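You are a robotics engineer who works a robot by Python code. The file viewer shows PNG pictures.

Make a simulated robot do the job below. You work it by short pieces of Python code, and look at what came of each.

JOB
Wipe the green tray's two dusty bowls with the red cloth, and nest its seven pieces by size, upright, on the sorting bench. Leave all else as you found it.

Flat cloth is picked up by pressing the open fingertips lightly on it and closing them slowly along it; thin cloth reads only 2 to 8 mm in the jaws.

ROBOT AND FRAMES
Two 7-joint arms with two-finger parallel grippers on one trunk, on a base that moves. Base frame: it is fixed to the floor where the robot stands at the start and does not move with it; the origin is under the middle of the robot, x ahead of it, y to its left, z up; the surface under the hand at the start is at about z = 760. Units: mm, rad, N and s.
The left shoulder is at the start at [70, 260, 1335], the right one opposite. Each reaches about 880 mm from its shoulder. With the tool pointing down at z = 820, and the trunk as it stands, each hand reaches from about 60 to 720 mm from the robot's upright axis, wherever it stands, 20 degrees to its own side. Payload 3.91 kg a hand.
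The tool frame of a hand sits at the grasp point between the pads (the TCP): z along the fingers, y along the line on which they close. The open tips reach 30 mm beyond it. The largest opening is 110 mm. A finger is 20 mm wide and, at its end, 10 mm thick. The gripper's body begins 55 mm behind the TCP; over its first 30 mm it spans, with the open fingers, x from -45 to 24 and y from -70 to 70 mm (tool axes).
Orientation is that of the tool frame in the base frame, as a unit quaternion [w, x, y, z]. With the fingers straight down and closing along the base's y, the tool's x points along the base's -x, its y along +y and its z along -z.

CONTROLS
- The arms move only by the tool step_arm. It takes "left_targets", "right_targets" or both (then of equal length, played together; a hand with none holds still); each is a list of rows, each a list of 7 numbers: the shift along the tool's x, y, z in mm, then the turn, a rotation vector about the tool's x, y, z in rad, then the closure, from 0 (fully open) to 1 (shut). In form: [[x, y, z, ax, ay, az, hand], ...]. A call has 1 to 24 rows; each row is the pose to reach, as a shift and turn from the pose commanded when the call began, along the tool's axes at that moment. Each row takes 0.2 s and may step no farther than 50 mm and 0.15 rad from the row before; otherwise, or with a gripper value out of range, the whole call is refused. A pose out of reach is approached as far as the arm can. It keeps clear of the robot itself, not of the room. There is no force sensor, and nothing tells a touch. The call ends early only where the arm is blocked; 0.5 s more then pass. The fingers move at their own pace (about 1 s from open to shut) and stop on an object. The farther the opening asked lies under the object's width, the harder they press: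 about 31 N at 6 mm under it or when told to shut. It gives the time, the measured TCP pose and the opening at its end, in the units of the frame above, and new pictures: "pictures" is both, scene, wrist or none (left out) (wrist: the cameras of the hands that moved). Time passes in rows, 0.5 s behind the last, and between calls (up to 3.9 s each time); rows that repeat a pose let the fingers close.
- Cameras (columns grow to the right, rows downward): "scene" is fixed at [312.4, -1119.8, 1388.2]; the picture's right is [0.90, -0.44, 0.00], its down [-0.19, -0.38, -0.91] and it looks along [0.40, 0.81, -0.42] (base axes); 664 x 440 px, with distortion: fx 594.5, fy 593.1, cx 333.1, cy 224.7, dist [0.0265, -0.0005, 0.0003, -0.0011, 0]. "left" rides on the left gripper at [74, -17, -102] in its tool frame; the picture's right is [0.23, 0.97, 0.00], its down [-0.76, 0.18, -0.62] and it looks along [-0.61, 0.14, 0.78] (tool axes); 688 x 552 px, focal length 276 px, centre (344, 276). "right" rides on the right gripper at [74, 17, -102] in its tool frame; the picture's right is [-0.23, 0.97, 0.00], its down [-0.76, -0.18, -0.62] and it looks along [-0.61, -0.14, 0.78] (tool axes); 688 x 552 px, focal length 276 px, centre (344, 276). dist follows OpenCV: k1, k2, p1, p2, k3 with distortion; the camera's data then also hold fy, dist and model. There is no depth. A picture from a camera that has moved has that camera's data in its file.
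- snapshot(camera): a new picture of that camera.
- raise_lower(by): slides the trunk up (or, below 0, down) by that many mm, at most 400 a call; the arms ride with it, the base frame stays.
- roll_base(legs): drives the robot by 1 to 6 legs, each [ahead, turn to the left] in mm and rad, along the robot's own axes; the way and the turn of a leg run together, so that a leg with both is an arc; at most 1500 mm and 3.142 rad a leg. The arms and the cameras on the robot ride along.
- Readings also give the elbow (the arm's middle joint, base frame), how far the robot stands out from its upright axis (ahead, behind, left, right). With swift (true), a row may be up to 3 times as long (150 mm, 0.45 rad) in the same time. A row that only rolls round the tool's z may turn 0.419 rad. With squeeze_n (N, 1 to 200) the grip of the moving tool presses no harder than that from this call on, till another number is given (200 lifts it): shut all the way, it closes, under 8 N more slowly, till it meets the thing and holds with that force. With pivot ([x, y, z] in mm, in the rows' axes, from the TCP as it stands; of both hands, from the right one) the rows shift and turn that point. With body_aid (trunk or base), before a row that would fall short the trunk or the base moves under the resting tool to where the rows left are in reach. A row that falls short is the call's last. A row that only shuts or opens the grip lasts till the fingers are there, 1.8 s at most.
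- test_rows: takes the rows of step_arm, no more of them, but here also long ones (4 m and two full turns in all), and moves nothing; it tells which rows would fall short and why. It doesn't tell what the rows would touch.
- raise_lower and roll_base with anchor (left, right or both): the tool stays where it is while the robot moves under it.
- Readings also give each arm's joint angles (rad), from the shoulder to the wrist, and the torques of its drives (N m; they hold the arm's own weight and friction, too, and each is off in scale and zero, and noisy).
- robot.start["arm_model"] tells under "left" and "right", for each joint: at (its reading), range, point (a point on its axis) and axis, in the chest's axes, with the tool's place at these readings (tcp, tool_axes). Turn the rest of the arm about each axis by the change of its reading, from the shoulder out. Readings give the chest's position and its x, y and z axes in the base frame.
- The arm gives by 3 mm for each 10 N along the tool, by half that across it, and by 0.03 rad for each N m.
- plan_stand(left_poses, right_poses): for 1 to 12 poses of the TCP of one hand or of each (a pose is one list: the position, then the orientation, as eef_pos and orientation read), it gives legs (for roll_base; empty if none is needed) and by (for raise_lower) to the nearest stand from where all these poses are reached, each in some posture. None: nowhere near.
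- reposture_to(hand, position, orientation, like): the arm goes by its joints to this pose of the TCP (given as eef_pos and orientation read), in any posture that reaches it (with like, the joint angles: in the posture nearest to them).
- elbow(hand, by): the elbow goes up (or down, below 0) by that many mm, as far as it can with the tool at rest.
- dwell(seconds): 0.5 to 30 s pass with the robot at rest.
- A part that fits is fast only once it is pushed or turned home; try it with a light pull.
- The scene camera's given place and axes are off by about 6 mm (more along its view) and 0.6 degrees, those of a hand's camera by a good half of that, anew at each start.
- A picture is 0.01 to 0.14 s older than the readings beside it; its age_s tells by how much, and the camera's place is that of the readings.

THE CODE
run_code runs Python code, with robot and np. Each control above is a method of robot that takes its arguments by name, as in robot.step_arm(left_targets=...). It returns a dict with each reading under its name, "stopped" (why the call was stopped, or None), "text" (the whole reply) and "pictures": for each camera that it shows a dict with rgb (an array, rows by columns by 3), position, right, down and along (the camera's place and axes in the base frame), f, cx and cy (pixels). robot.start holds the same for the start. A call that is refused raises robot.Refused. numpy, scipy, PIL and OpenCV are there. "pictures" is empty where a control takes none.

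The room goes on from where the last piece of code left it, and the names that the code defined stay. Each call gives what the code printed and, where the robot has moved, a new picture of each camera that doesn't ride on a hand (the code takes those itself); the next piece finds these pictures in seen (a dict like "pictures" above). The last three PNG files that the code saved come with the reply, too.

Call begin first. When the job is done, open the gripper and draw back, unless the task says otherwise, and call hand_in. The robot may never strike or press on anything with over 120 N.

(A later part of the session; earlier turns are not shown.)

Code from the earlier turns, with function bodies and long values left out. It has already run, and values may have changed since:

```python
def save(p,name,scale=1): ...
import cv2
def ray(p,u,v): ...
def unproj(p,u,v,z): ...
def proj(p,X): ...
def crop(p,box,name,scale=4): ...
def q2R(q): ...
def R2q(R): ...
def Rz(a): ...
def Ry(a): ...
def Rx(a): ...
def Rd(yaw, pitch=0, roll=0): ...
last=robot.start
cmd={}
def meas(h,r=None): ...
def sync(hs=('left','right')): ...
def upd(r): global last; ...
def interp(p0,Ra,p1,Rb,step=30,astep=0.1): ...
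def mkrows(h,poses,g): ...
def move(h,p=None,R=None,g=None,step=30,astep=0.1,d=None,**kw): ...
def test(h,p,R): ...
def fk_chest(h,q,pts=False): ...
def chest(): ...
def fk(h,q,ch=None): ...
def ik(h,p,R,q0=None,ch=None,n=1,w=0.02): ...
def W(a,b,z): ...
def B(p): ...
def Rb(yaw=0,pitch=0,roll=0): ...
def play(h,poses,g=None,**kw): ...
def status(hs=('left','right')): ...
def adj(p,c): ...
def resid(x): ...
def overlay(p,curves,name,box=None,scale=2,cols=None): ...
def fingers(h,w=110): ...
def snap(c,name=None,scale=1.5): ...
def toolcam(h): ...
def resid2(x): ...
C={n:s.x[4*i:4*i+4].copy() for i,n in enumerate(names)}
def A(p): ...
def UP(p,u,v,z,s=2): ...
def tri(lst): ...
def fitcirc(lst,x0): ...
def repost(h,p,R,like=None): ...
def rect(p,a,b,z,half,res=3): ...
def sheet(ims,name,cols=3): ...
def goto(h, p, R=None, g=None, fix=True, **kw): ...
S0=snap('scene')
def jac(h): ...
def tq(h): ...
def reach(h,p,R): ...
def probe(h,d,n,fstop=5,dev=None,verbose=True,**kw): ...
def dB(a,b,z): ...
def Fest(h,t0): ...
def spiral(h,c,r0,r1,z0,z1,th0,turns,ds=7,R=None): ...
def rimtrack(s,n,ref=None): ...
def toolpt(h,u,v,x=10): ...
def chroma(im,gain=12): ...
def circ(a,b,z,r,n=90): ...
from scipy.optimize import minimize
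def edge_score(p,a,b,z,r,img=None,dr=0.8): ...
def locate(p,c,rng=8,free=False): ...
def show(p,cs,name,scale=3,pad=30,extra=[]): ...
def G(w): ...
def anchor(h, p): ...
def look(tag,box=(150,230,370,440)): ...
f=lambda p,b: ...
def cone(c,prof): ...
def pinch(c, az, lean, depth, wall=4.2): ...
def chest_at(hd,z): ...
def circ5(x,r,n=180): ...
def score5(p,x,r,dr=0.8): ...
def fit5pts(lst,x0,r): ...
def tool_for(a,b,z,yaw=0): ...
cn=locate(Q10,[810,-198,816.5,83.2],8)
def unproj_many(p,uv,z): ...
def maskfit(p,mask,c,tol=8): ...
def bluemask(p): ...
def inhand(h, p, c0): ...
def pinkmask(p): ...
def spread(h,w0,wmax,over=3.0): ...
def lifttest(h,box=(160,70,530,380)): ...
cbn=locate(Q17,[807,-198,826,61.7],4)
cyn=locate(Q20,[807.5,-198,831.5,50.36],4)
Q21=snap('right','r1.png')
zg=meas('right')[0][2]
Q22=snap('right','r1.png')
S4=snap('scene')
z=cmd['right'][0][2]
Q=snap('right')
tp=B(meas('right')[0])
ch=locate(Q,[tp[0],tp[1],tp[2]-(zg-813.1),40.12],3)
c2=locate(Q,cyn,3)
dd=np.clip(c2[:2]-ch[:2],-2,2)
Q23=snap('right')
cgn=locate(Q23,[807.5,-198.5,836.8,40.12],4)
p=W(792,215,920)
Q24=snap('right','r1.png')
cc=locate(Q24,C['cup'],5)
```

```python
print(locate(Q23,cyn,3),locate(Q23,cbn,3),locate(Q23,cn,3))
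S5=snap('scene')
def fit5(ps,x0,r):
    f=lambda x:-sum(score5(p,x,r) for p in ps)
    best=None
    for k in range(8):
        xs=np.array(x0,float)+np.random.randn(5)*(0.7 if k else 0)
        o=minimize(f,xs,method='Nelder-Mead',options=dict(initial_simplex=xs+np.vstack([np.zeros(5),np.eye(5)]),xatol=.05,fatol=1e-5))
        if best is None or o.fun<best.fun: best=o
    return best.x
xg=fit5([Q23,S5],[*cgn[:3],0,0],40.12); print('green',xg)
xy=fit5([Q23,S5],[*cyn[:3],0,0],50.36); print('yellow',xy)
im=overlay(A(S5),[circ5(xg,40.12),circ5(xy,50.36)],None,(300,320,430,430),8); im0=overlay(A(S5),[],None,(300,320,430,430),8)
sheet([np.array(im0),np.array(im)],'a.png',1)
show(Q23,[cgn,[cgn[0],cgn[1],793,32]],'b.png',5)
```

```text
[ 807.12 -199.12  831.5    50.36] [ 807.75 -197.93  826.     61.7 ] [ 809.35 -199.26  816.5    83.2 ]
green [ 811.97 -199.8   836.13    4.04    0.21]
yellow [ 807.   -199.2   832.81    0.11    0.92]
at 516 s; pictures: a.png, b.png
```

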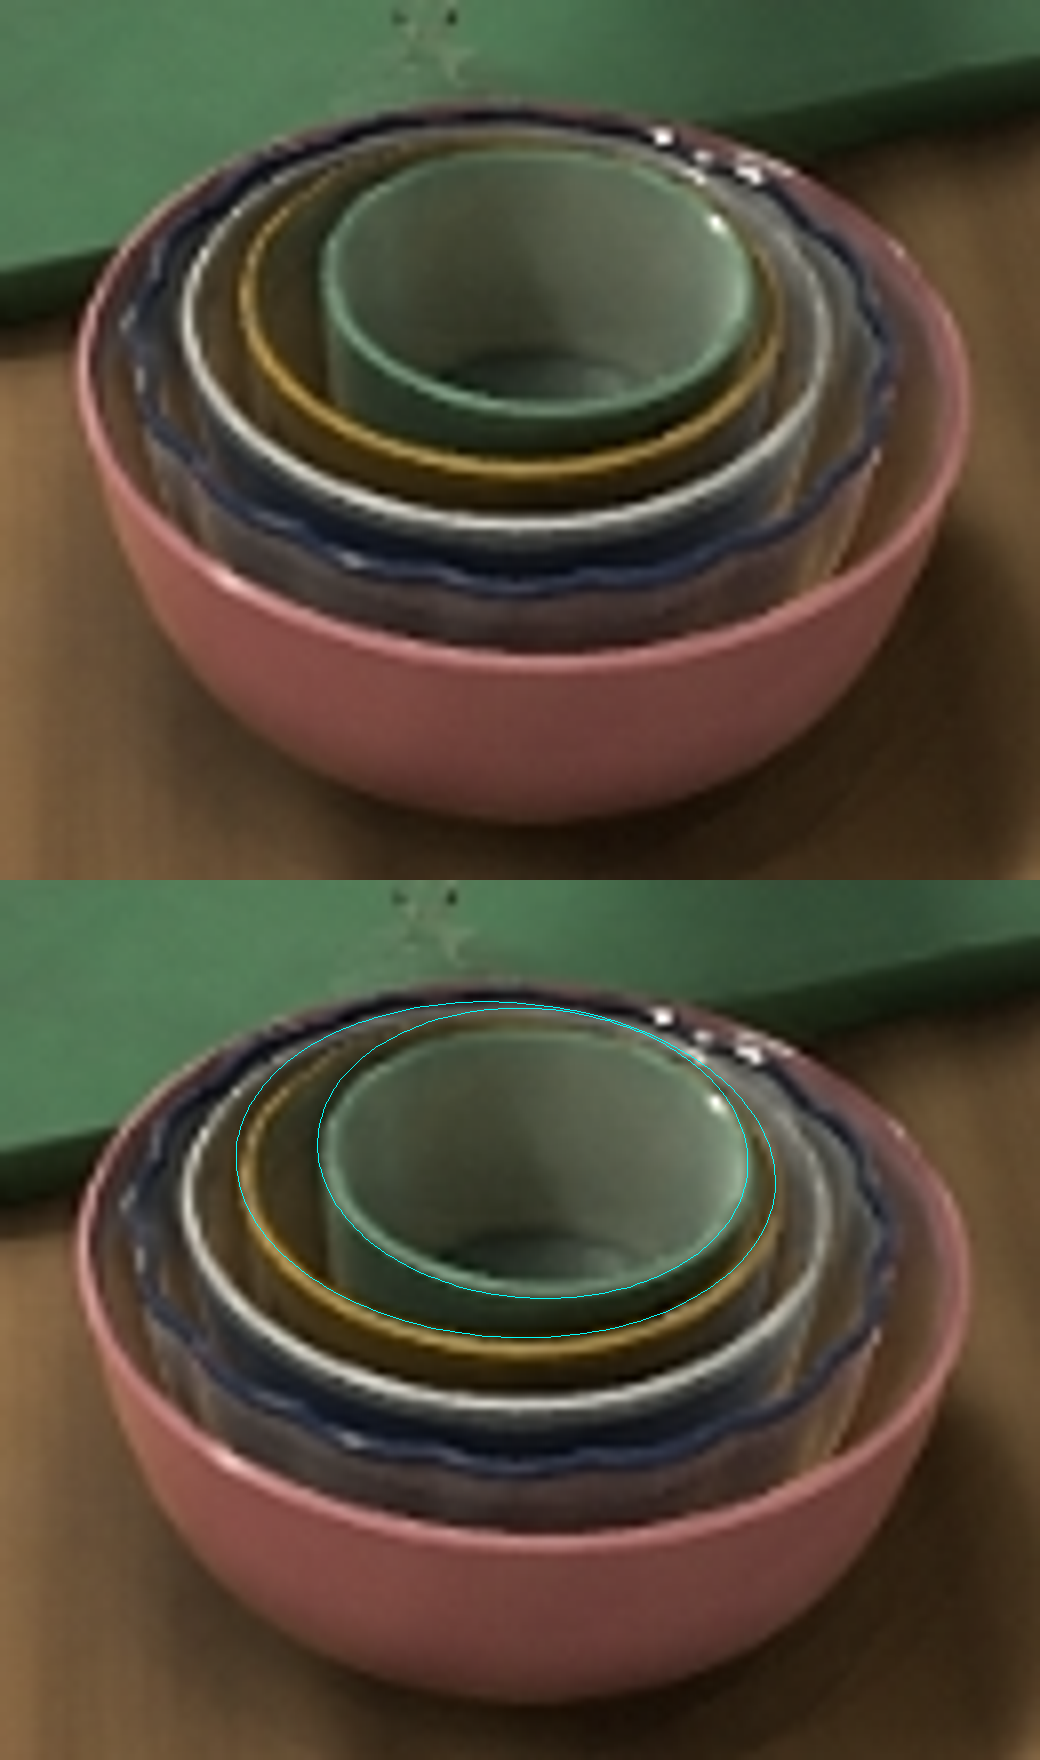

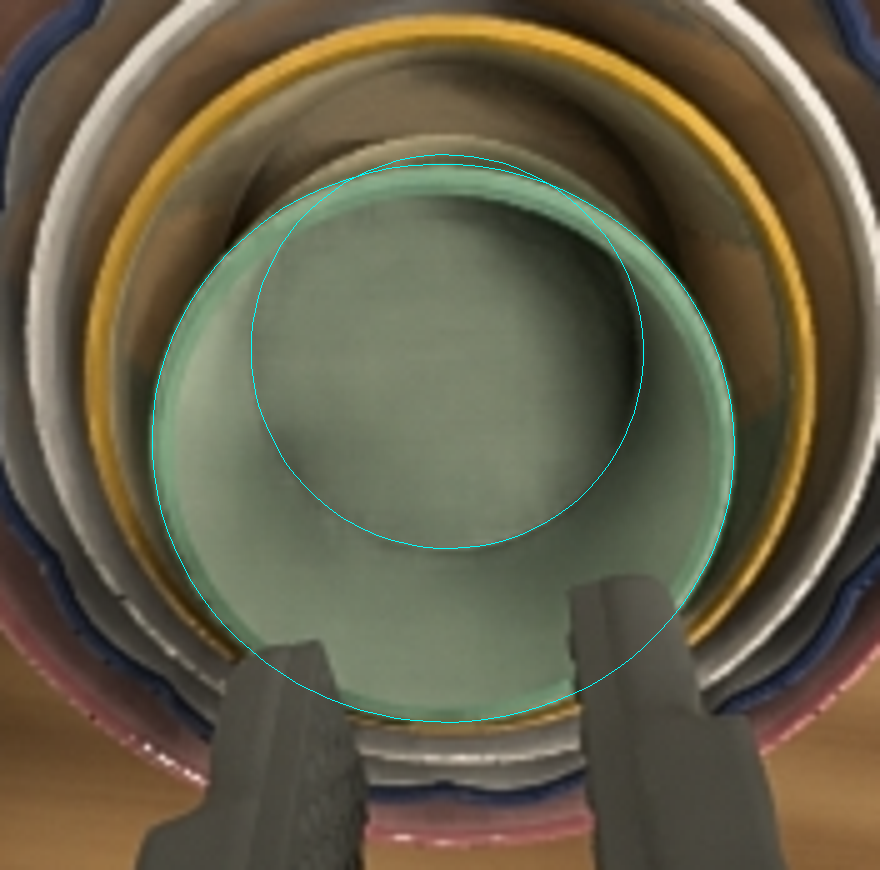

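```python
anchor('right',Q24)
move('right',W(cc[0],cc[1],855),step=10); move('right',W(cc[0],cc[1],820),step=7); status(['right'])
zc=meas('right')[0][2]
assert spread('right',23,42,over=2.2)
lifttest('right'); crop(snap('scene'),(260,190,420,310),'b.png',5)
```

```text
anchor [799.19 222.71 885.85] cmd was [800. 222. 885.]
right B [788.85 210.15 819.7 ] err [ 1.4   0.24 -0.3 ] rerr [ 0.1   0.06 -0.1 ] w 16.1 q [ 1.24  0.16 -1.91  0.85 -1.06 -0.    2.17] elb [ 722.   16. 1201.]
  spread 23 23.0
  spread 26.5 25.1
  spread 30.0 26.7
right B [789.55 209.79 826.2 ] err [ 2.09 -0.12 -1.8 ] rerr [ 0.1   0.06 -0.1 ] w 26.8 q [ 1.25  0.17 -1.9   0.88 -1.08 -0.01  2.18] elb [ 725.   12. 1204.]
[1.3 0.2 1.9]
26.8
at 524 s; pictures: scene, a.png, b.png
```

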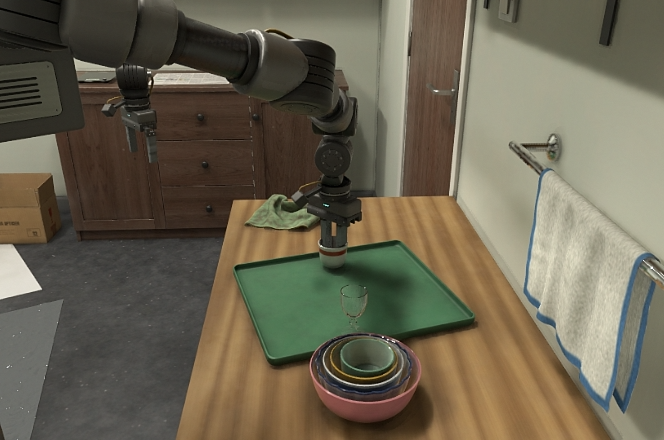

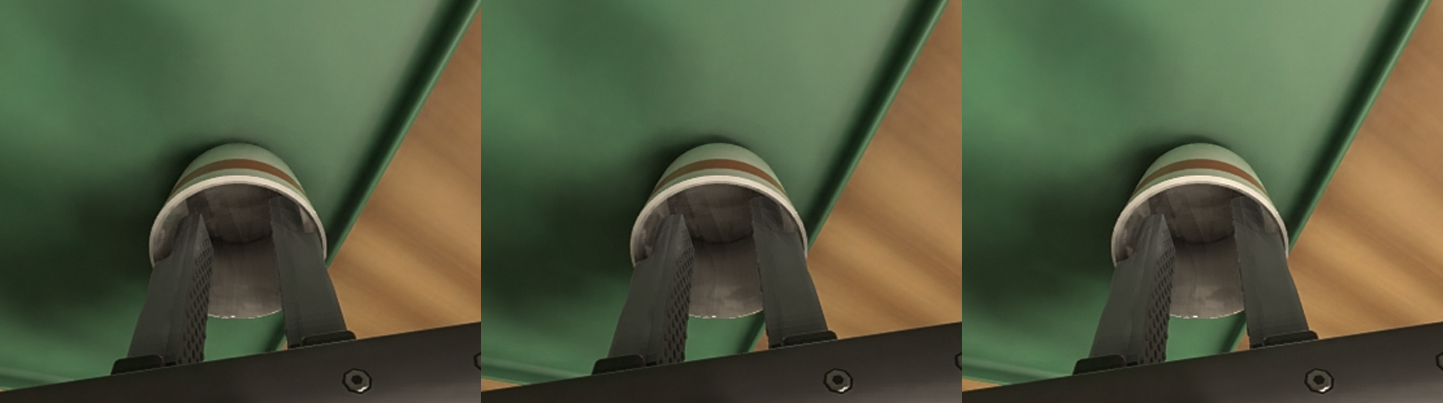

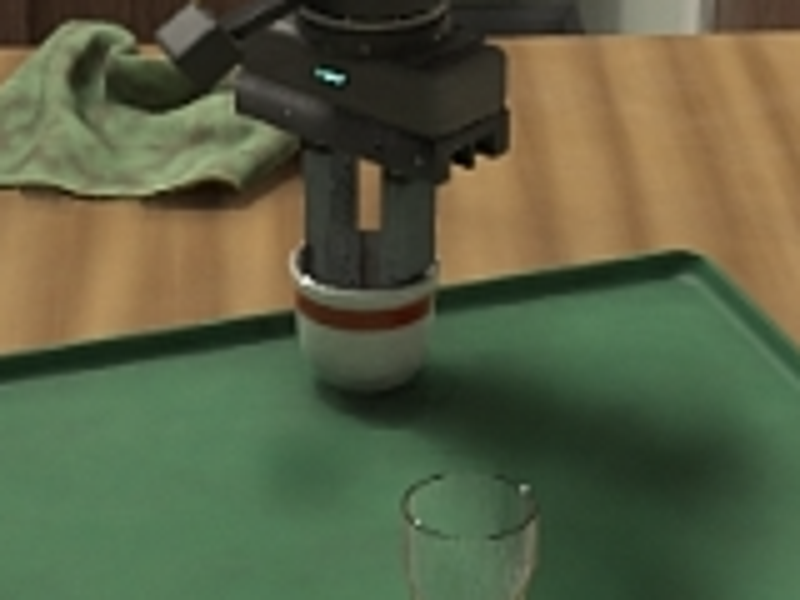

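```python
move('right',d=[0,0,92],step=10)
for p,R in [(W(885,10,920),Rb(35)),(W(880,-120,920),Rb(28)),(W(cgn[0],cgn[1],918),Rb(22))]:
    assert reach('right',p,R); move('right',p,R,step=15)
move('right',W(cgn[0],cgn[1],900),step=7); status(['right'])
Q25=snap('right','r1.png'); S4=snap('scene')
tp=B(meas('right')[0]); ch=locate(Q25,[tp[0],tp[1],tp[2]-(zc-810.3),32.24],3); print('held',ch)
c2=locate(Q25,cgn,3); print('green',c2,cgn); show(Q25,[c2,ch],'a.png',4)
crop(S4,(280,270,460,440),'b.png',5)
```

```text
right B [ 812.55 -199.71  900.6 ] err [ 0.74 -0.18  0.6 ] rerr [ 0.09 -0.21  0.07] w 27.1 q [ 1.3   1.29 -1.87  1.81 -1.04 -0.2   2.29] elb [ 729. -381. 1288.]
held [ 815.97 -199.98  891.2    32.24]
green [ 812.55 -199.77  836.8    40.12] [ 811.81 -199.53  836.8    40.12]
at 535 s; pictures: scene, r1.png, a.png, b.png
```

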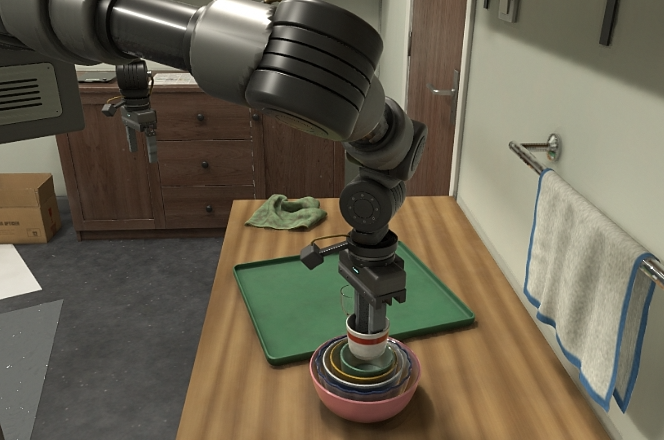

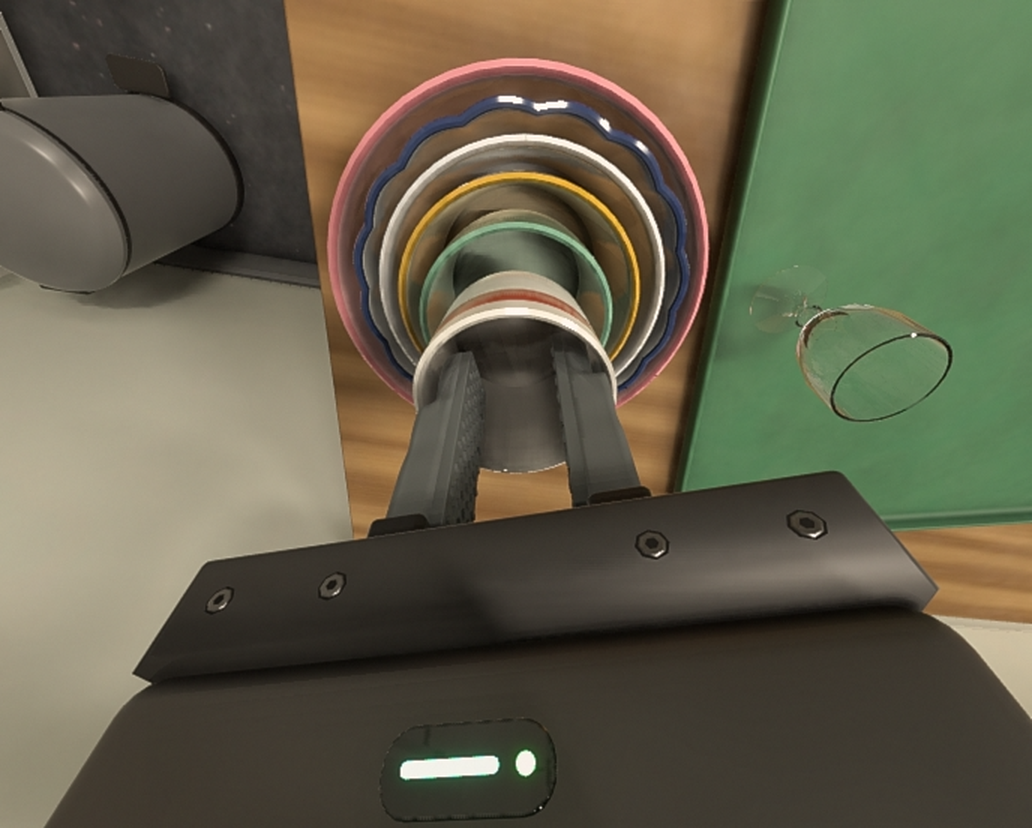

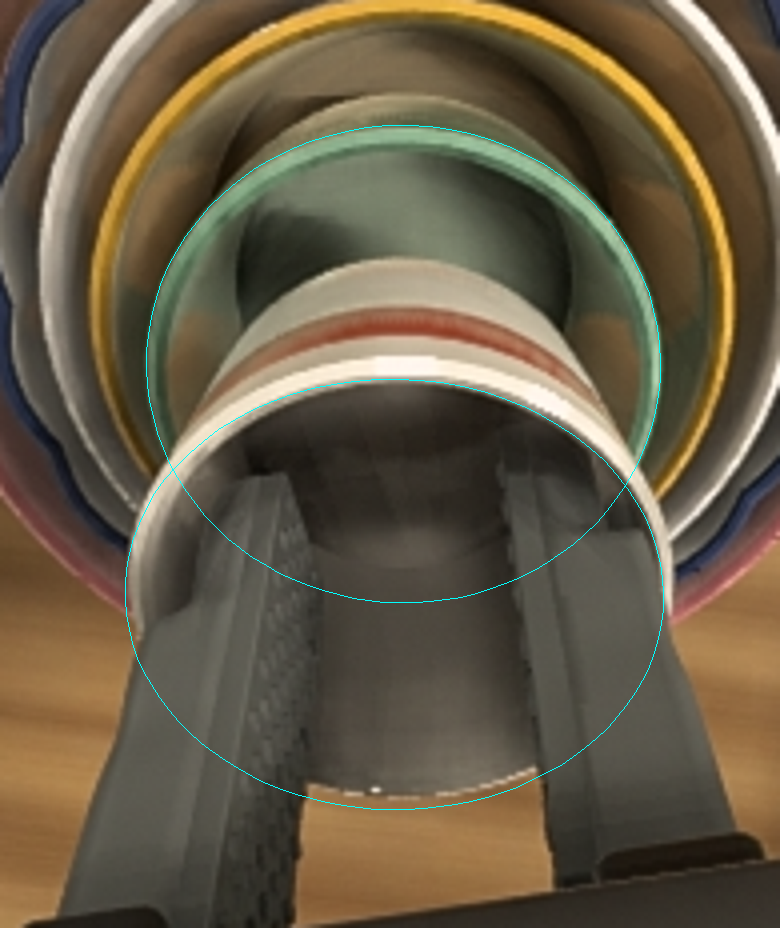

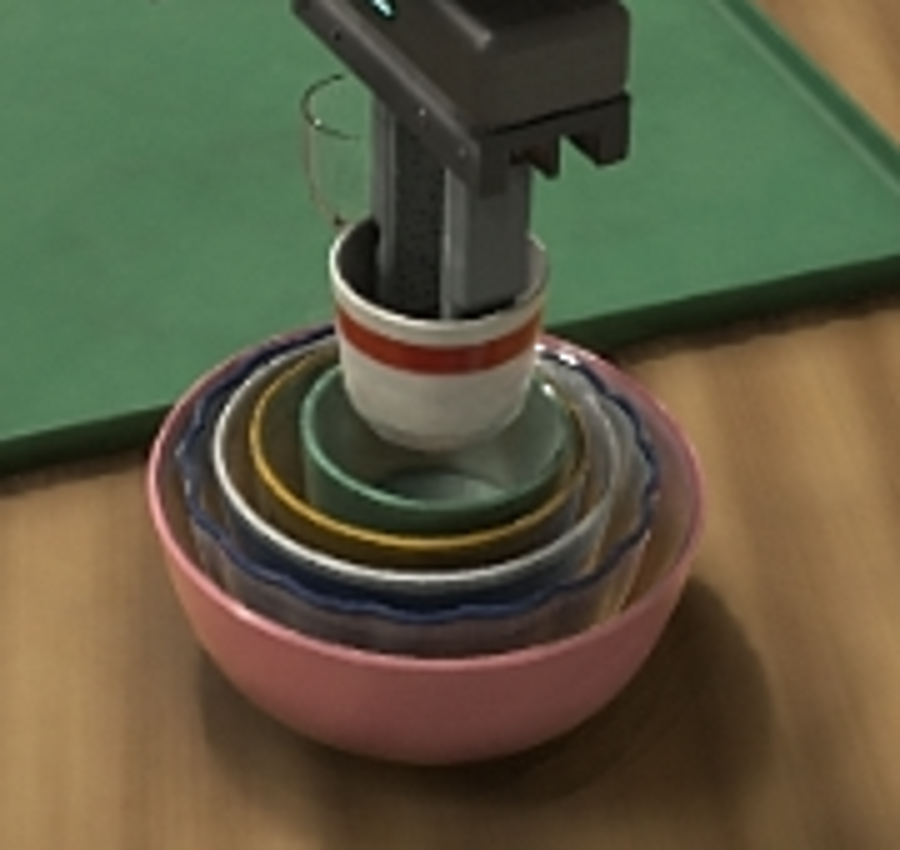

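```python
ch=locate(Q25,[812.7,-200.5,891.2,32.24],1); print(ch)
dd=np.clip(c2[:2]-ch[:2],-1.5,1.5); move('right',d=dB(dd[0],dd[1],0))
z=cmd['right'][0][2]; move('right',d=[0,0,872-z],step=5)
Q=snap('right'); anchor('right',Q); tp=B(cmd['right'][0]); ch=locate(Q,[tp[0],tp[1],tp[2]-(zc-810.3),32.24],1); c2=locate(Q,c2,2); print(ch,c2); show(Q,[c2,ch],'a.png',5)
dd=np.clip(c2[:2]-ch[:2],-1.5,1.5); move('right',d=dB(dd[0],dd[1],-10),step=4)
t0=probe('right',[0,0,-1.5],14,fstop=3.5)
Q13=snap('right','r1.png'); crop(snap('scene'),(280,270,460,440),'b.png',5)
```

```text
[ 812.8  -199.7   891.2    32.24]
  anchor [ 813.87 -199.25  872.45] cmd was [ 811.56 -199.6   872.  ]
[ 814.16 -199.89  863.05   32.24] [ 813.54 -199.88  836.8    40.12]
cmd [ 813.26 -199.23  860.95] err [-1.85  1.    0.25] F [0. 0. 0.] tq [13.38  5.84  6.33  0.37  0.04  0.11  0.04]
cmd [ 813.26 -199.23  859.45] err [-1.56  0.04 -1.05] F [-1.  -0.7  0.5] tq [12.44  6.49  6.45  0.71  0.13  0.07  0.  ]
cmd [ 813.26 -199.23  857.95] err [-2.4  -0.3  -1.25] F [-1.3 -0.5  3.1] tq [13.07  6.73  6.65  1.06  0.01  0.14 -0.03]
cmd [ 813.26 -199.23  856.45] err [-2.42  0.01 -0.25] F [ 0.1 -0.2  0.5] tq [13.01  6.54  6.66  0.67  0.06  0.01 -0.05]
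cmd [ 813.26 -199.23  854.95] err [-2.39  1.   -0.05] F [ 0.6 -0.4 -0.9] tq [13.1   6.45  5.97  0.34  0.07  0.11  0.01]
cmd [ 813.26 -199.23  853.45] err [-1.66 -0.    0.25] F [-0.1  0.5 -0.8] tq [12.67  6.06  6.66  0.89  0.12  0.    0.01]
cmd [ 813.26 -199.23  851.95] err [-3.69  0.47  0.35] F [-0.  -0.3 -0.7] tq [12.76  6.48  6.03  0.69  0.11  0.    0.01]
cmd [ 813.26 -199.23  850.45] err [-2.2  -0.   -0.15] F [ 0.2  1.2 -0.4] tq [13.2   5.62  7.03  0.87  0.09  0.12  0.09]
cmd [ 813.26 -199.23  848.95] err [-2.07 -0.06  0.65] F [ 0.2  1.2 -1.5] tq [13.05  5.43  6.58  0.7  -0.01  0.33  0.05]
cmd [ 813.26 -199.23  847.45] err [-2.1   0.03  2.05] F [-0.1  1.9 -5.8] tq [11.47  4.84  6.26  0.96  0.23  0.15  0.  ]
at 543 s; pictures: scene, a.png, r1.png, b.png
```

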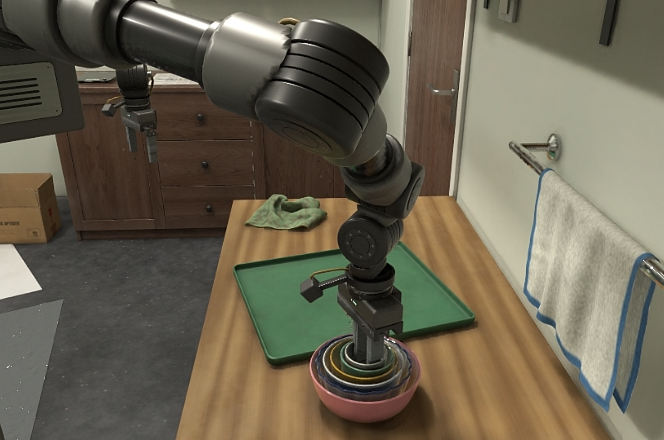

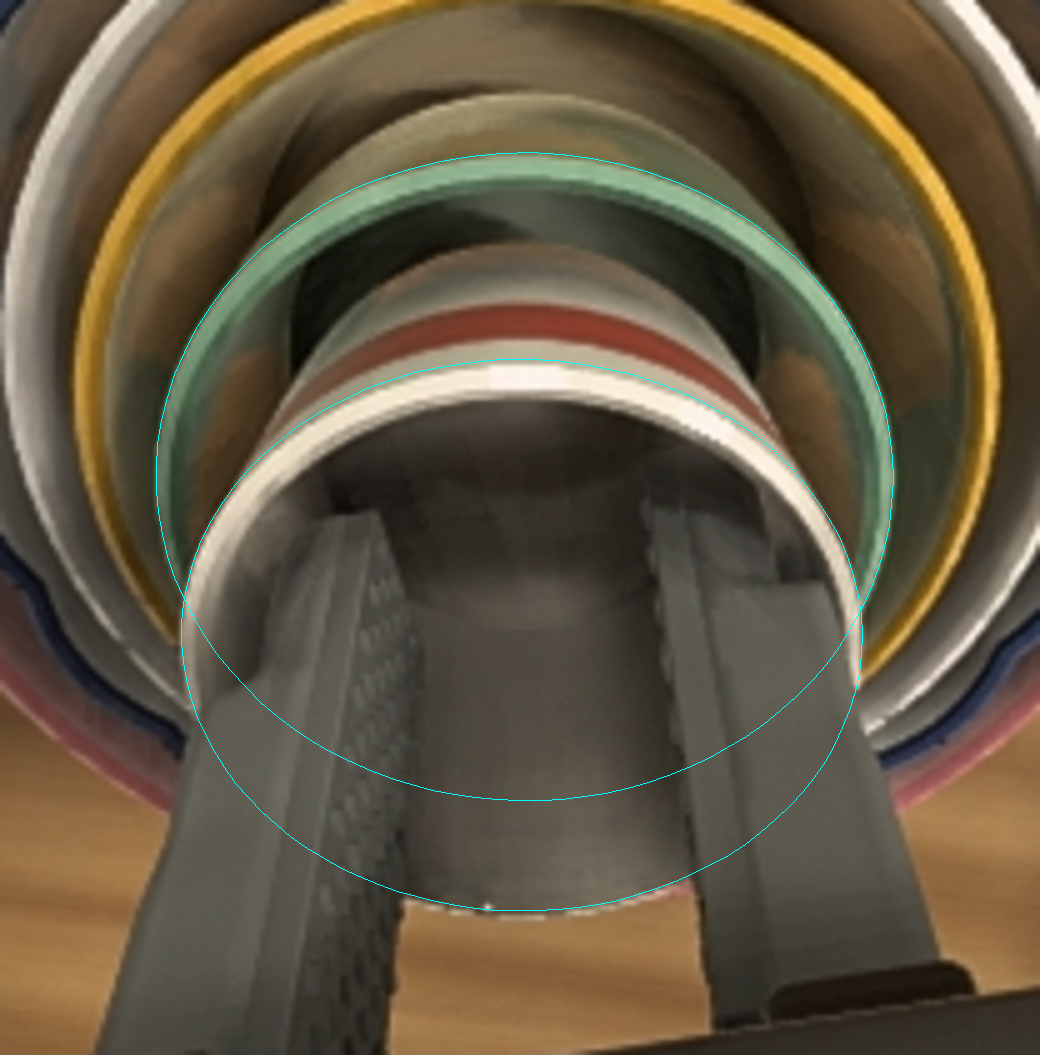

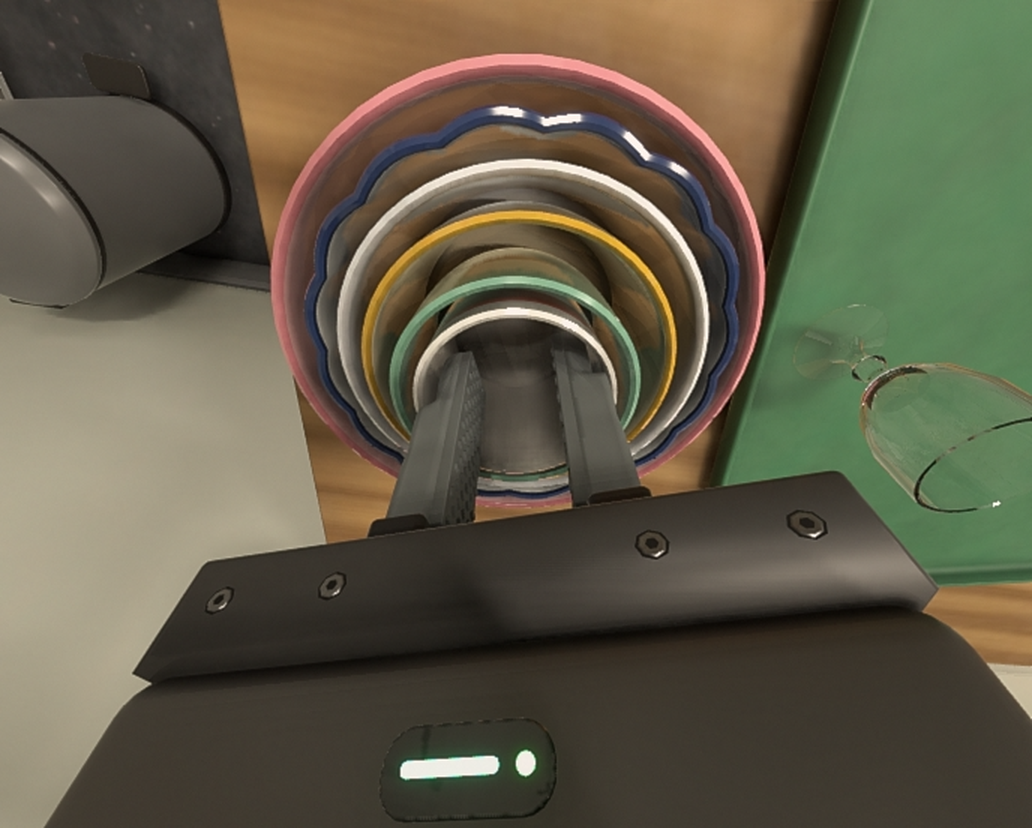

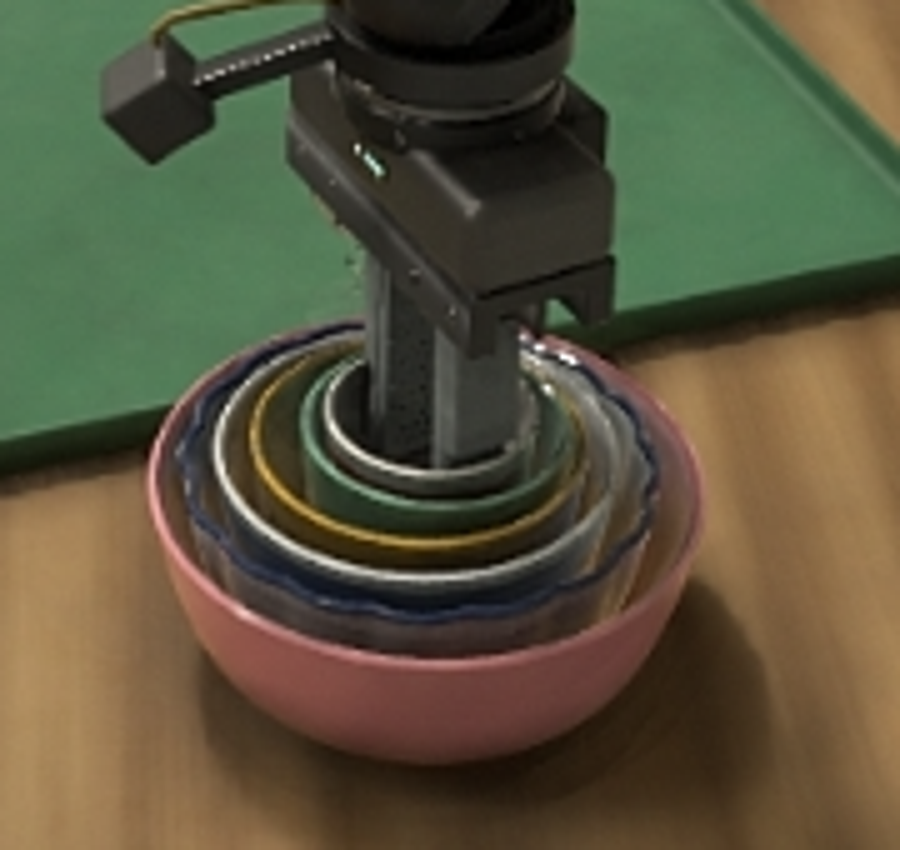

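```python
move('right',d=[0,0,1]); move('right',g=G(26)); move('right',g=G(22)); move('right',g=G(12))
move('right',d=[0,0,42],step=7); move('right',W(830,-192,915),step=12)
move('right',g=G(70))
Q26=snap('right'); ccn=locate(Q26,[812,-199.5,840,32.24],3); print(ccn,locate(Q26,cgn,3)); show(Q26,[ccn,[ccn[0],ccn[1],801,23]],'a.png',5,pad=60)
move('right',W(812,-35,925),Rb(22),step=15); move('right',W(812,-35,905),step=10)
Q27=snap('right','r1.png'); cgl=locate(Q27,C['glass'],3); print(cgl); show(Q27,[cgl,[cgl[0],cgl[1],766,20]],'b.png',6)
```

```text
[ 811.63 -199.66  840.     32.24] [ 812.22 -199.67  836.8    40.12]
[808.64 -36.88 846.38  22.67]
at 553 s; pictures: scene, a.png, r1.png, b.png
```

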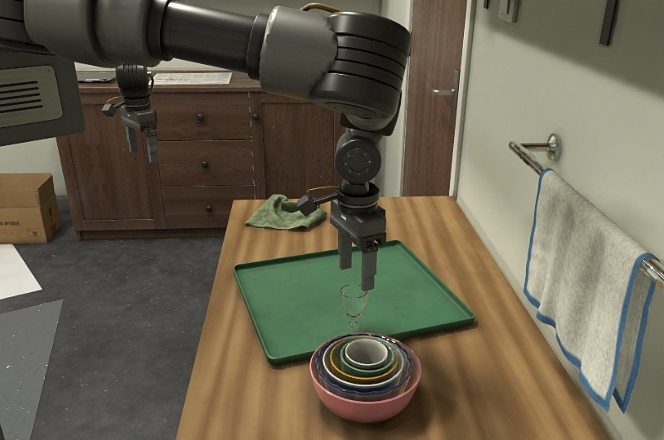

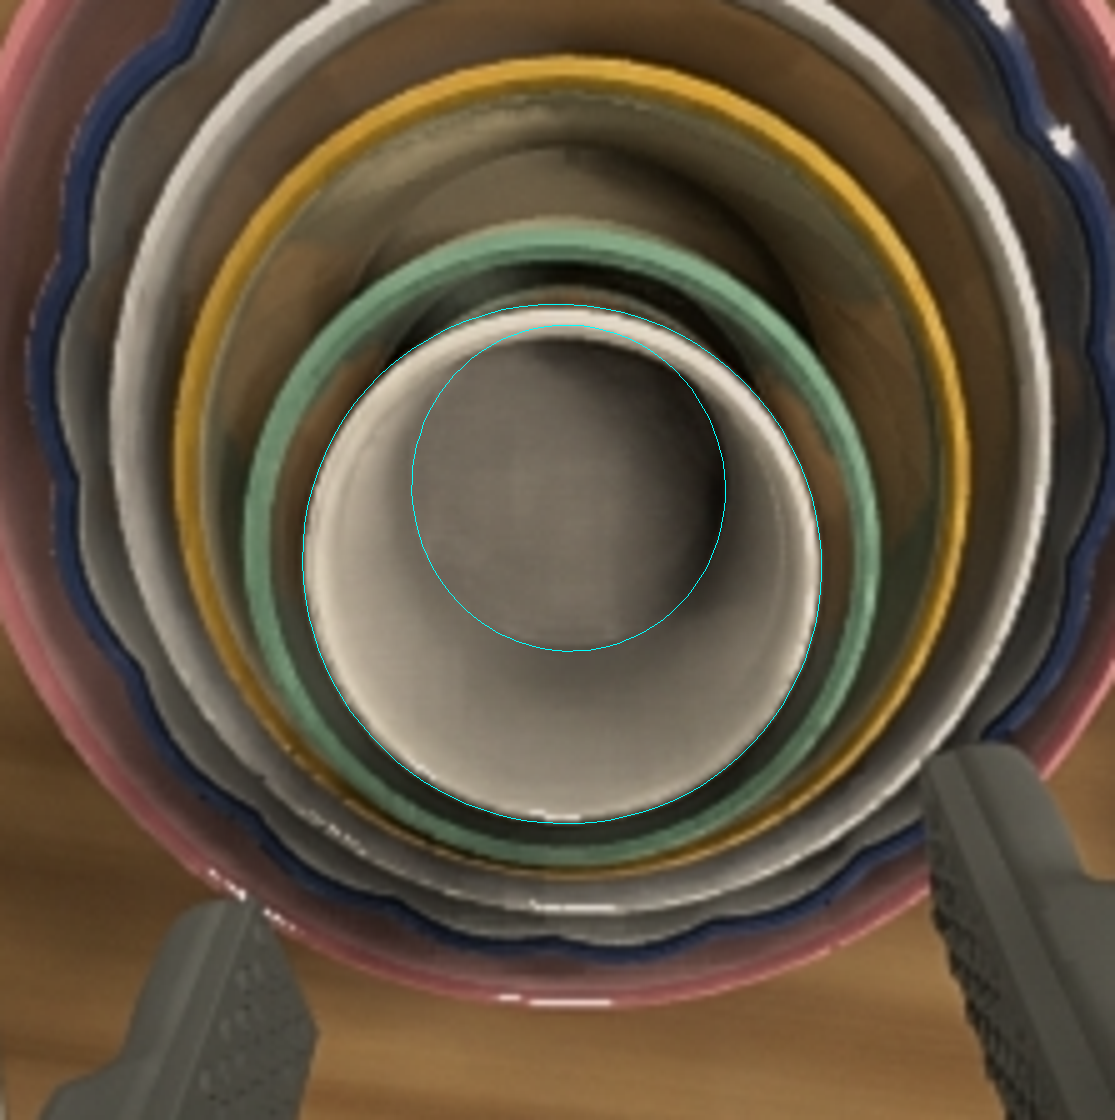

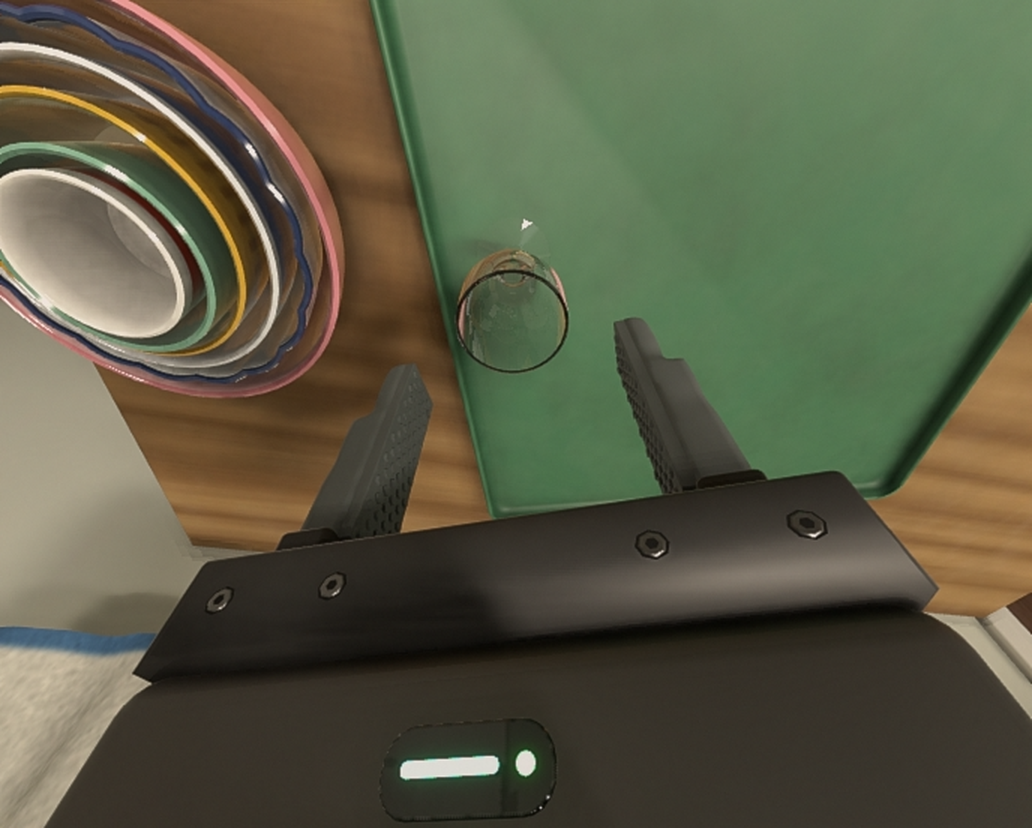

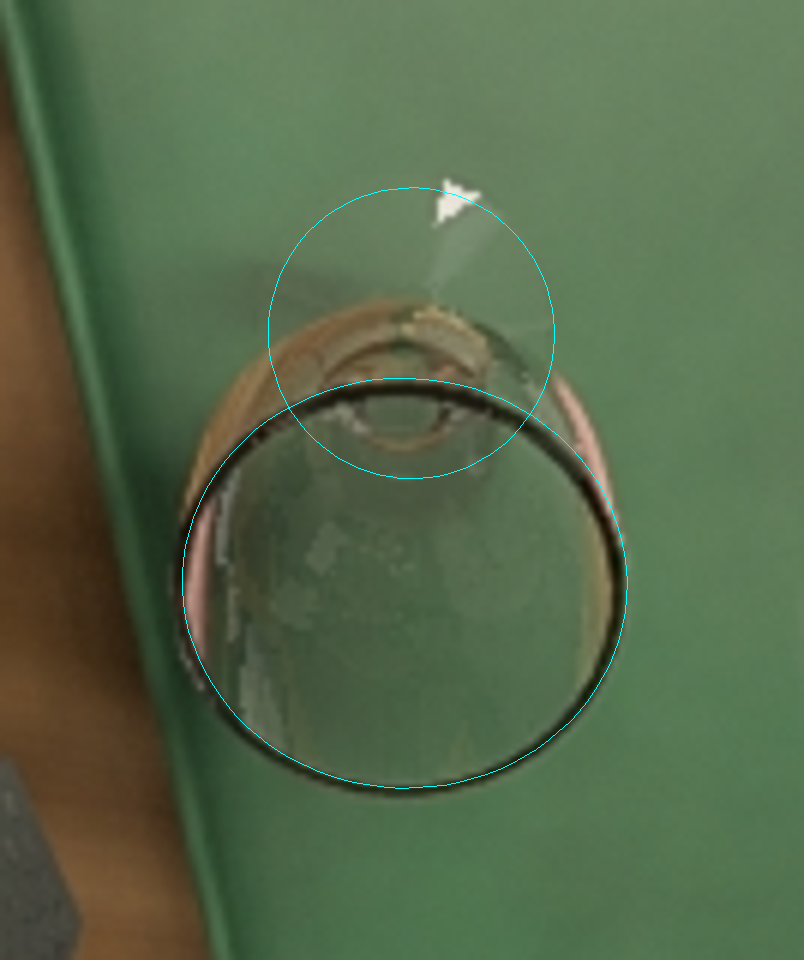

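```python
cgl=locate(Q27,[808.6,-37,847,23.2],2); print(cgl)
a=show(Q13,[[808.6,-37.5,765,21],[808.6,-37.5,847,23.2]],None,5,pad=15)
b=show(Q21,[[808.6,-37.5,765,21],[808.6,-37.5,847,23.2]],None,5,pad=15)
sheet([np.array(a),np.array(b)],'a.png',2)
im=overlay(A(S0),[circ(808.6,-37.5,z,r) for z,r in [(847,23.2),(835,23.5),(822,22),(765,21)]],None,(330,275,380,345),12)
im0=overlay(A(S0),[],None,(330,275,380,345),12)
sheet([np.array(im0),np.array(im)],'b.png',2)
```

```text
[809.23 -37.52 847.    23.2 ]
at 553 s; pictures: a.png, b.png
```

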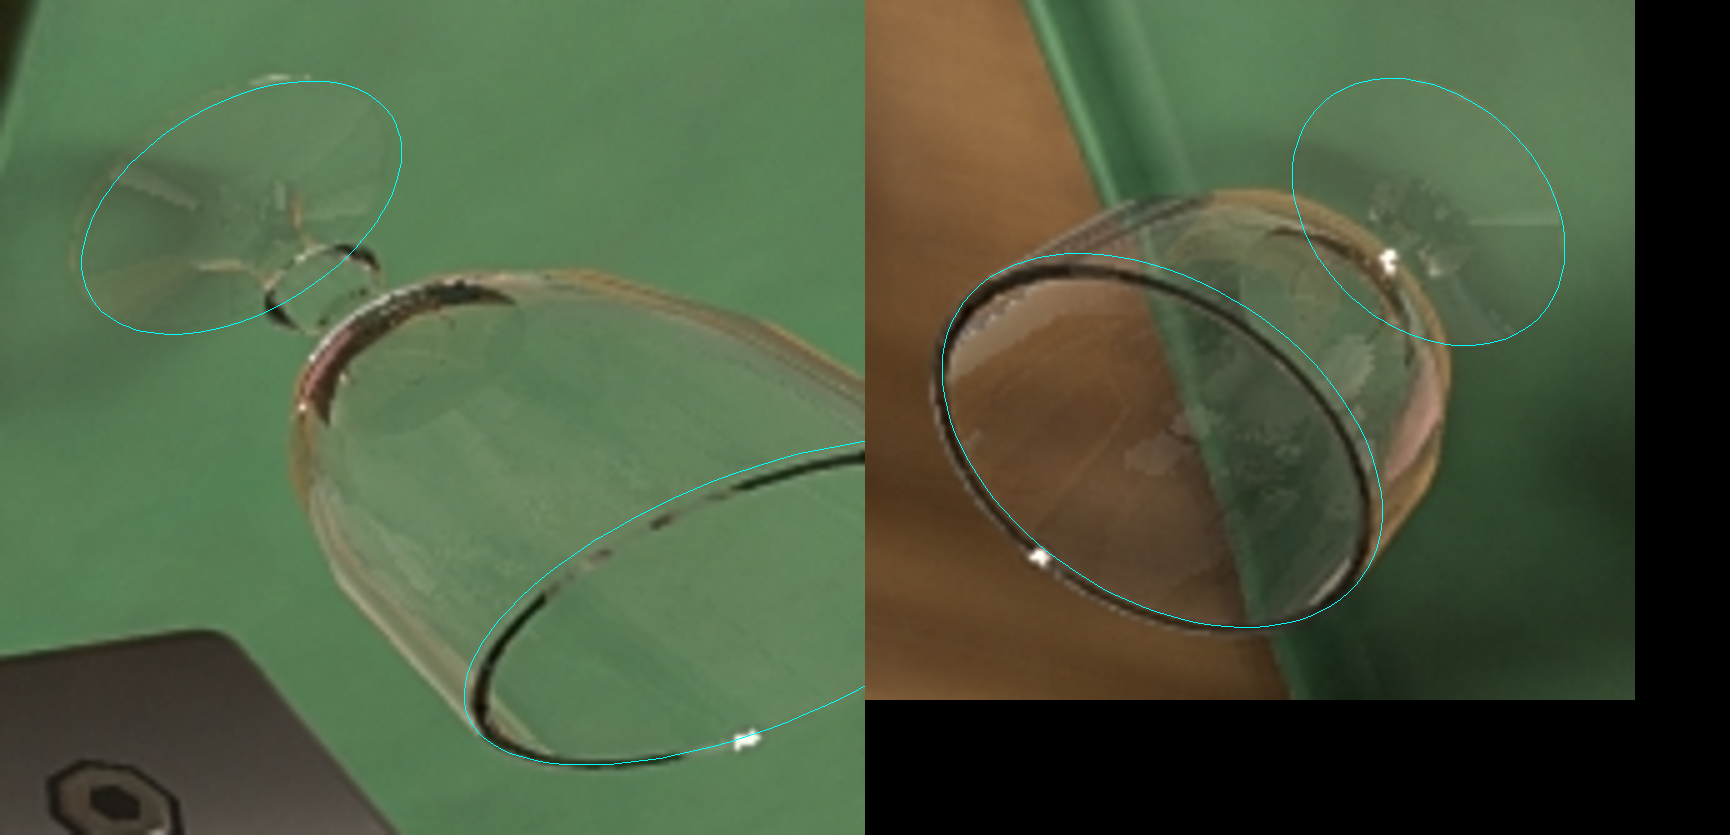

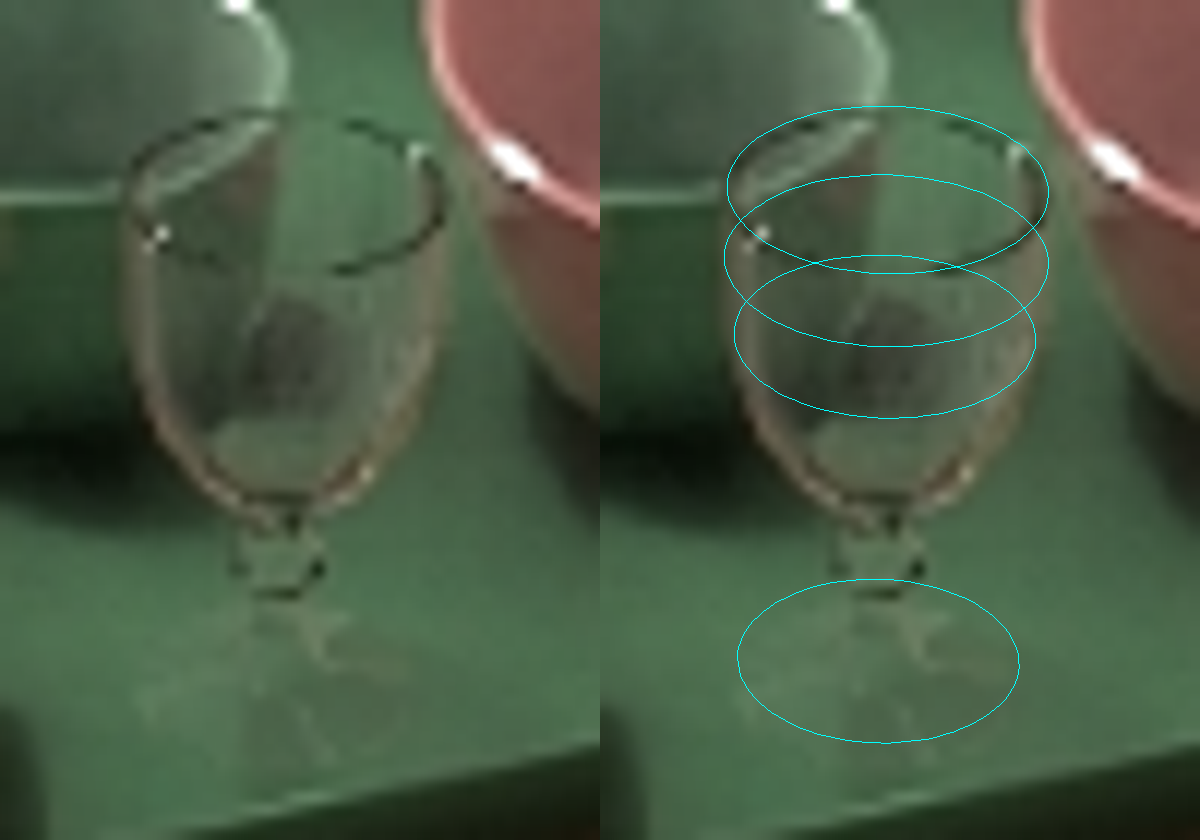

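```python
cgl=locate(Q27,[809,-37.5,848,23.2],2); print(cgl)
anchor('right',Q27)
move('right',W(cgl[0],cgl[1],886),step=6)
Q=snap('right'); anchor('right',Q); c2=locate(Q,cgl,2); print(c2); show(Q,[c2],'a.png',5,pad=50)
move('right',W(c2[0],c2[1],850),step=6); status(['right'])
zgl=meas('right')[0][2]
ra=snap('right')
move('right',g=G(56)); move('right',g=G(52))
move('right',g=1,squeeze_n=8); play('right',[cmd['right']]*4); print(last['right_gripper_width'])
rb=snap('right')
move('right',d=[0,0,8],step=2); status(['right'])
rc=snap('right')
sheet([cv2.resize(x['rgb'][150:380,230:460],None,fx=2,fy=2,interpolation=cv2.INTER_CUBIC) for x in (ra,rb,rc)],'r1.png')
crop(snap('scene'),(300,240,410,350),'b.png',7)
```

```text
[808.79 -37.6  848.    23.2 ]
  anchor [810.66 -34.87 905.25] cmd was [812. -35. 905.]
  anchor [809.79 -37.45 886.05] cmd was [808.79 -37.6  886.  ]
[809.4  -37.41 848.    23.2 ]
right B [807.3  -37.47 848.9 ] err [-2.1  -0.06 -1.1 ] rerr [ 0.04 -0.11  0.07] w 69.6 q [ 1.25  0.86 -1.87  1.62 -1.03 -0.23  2.54] elb [ 781. -233. 1240.]
45.5
right B [807.49 -38.47 856.2 ] err [-1.91 -1.06 -1.8 ] rerr [ 0.04 -0.11  0.07] w 45.5 q [ 1.26  0.87 -1.86  1.64 -1.05 -0.23  2.56] elb [ 780. -238. 1242.]
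at 560 s; pictures: scene, a.png, r1.png, b.png
```

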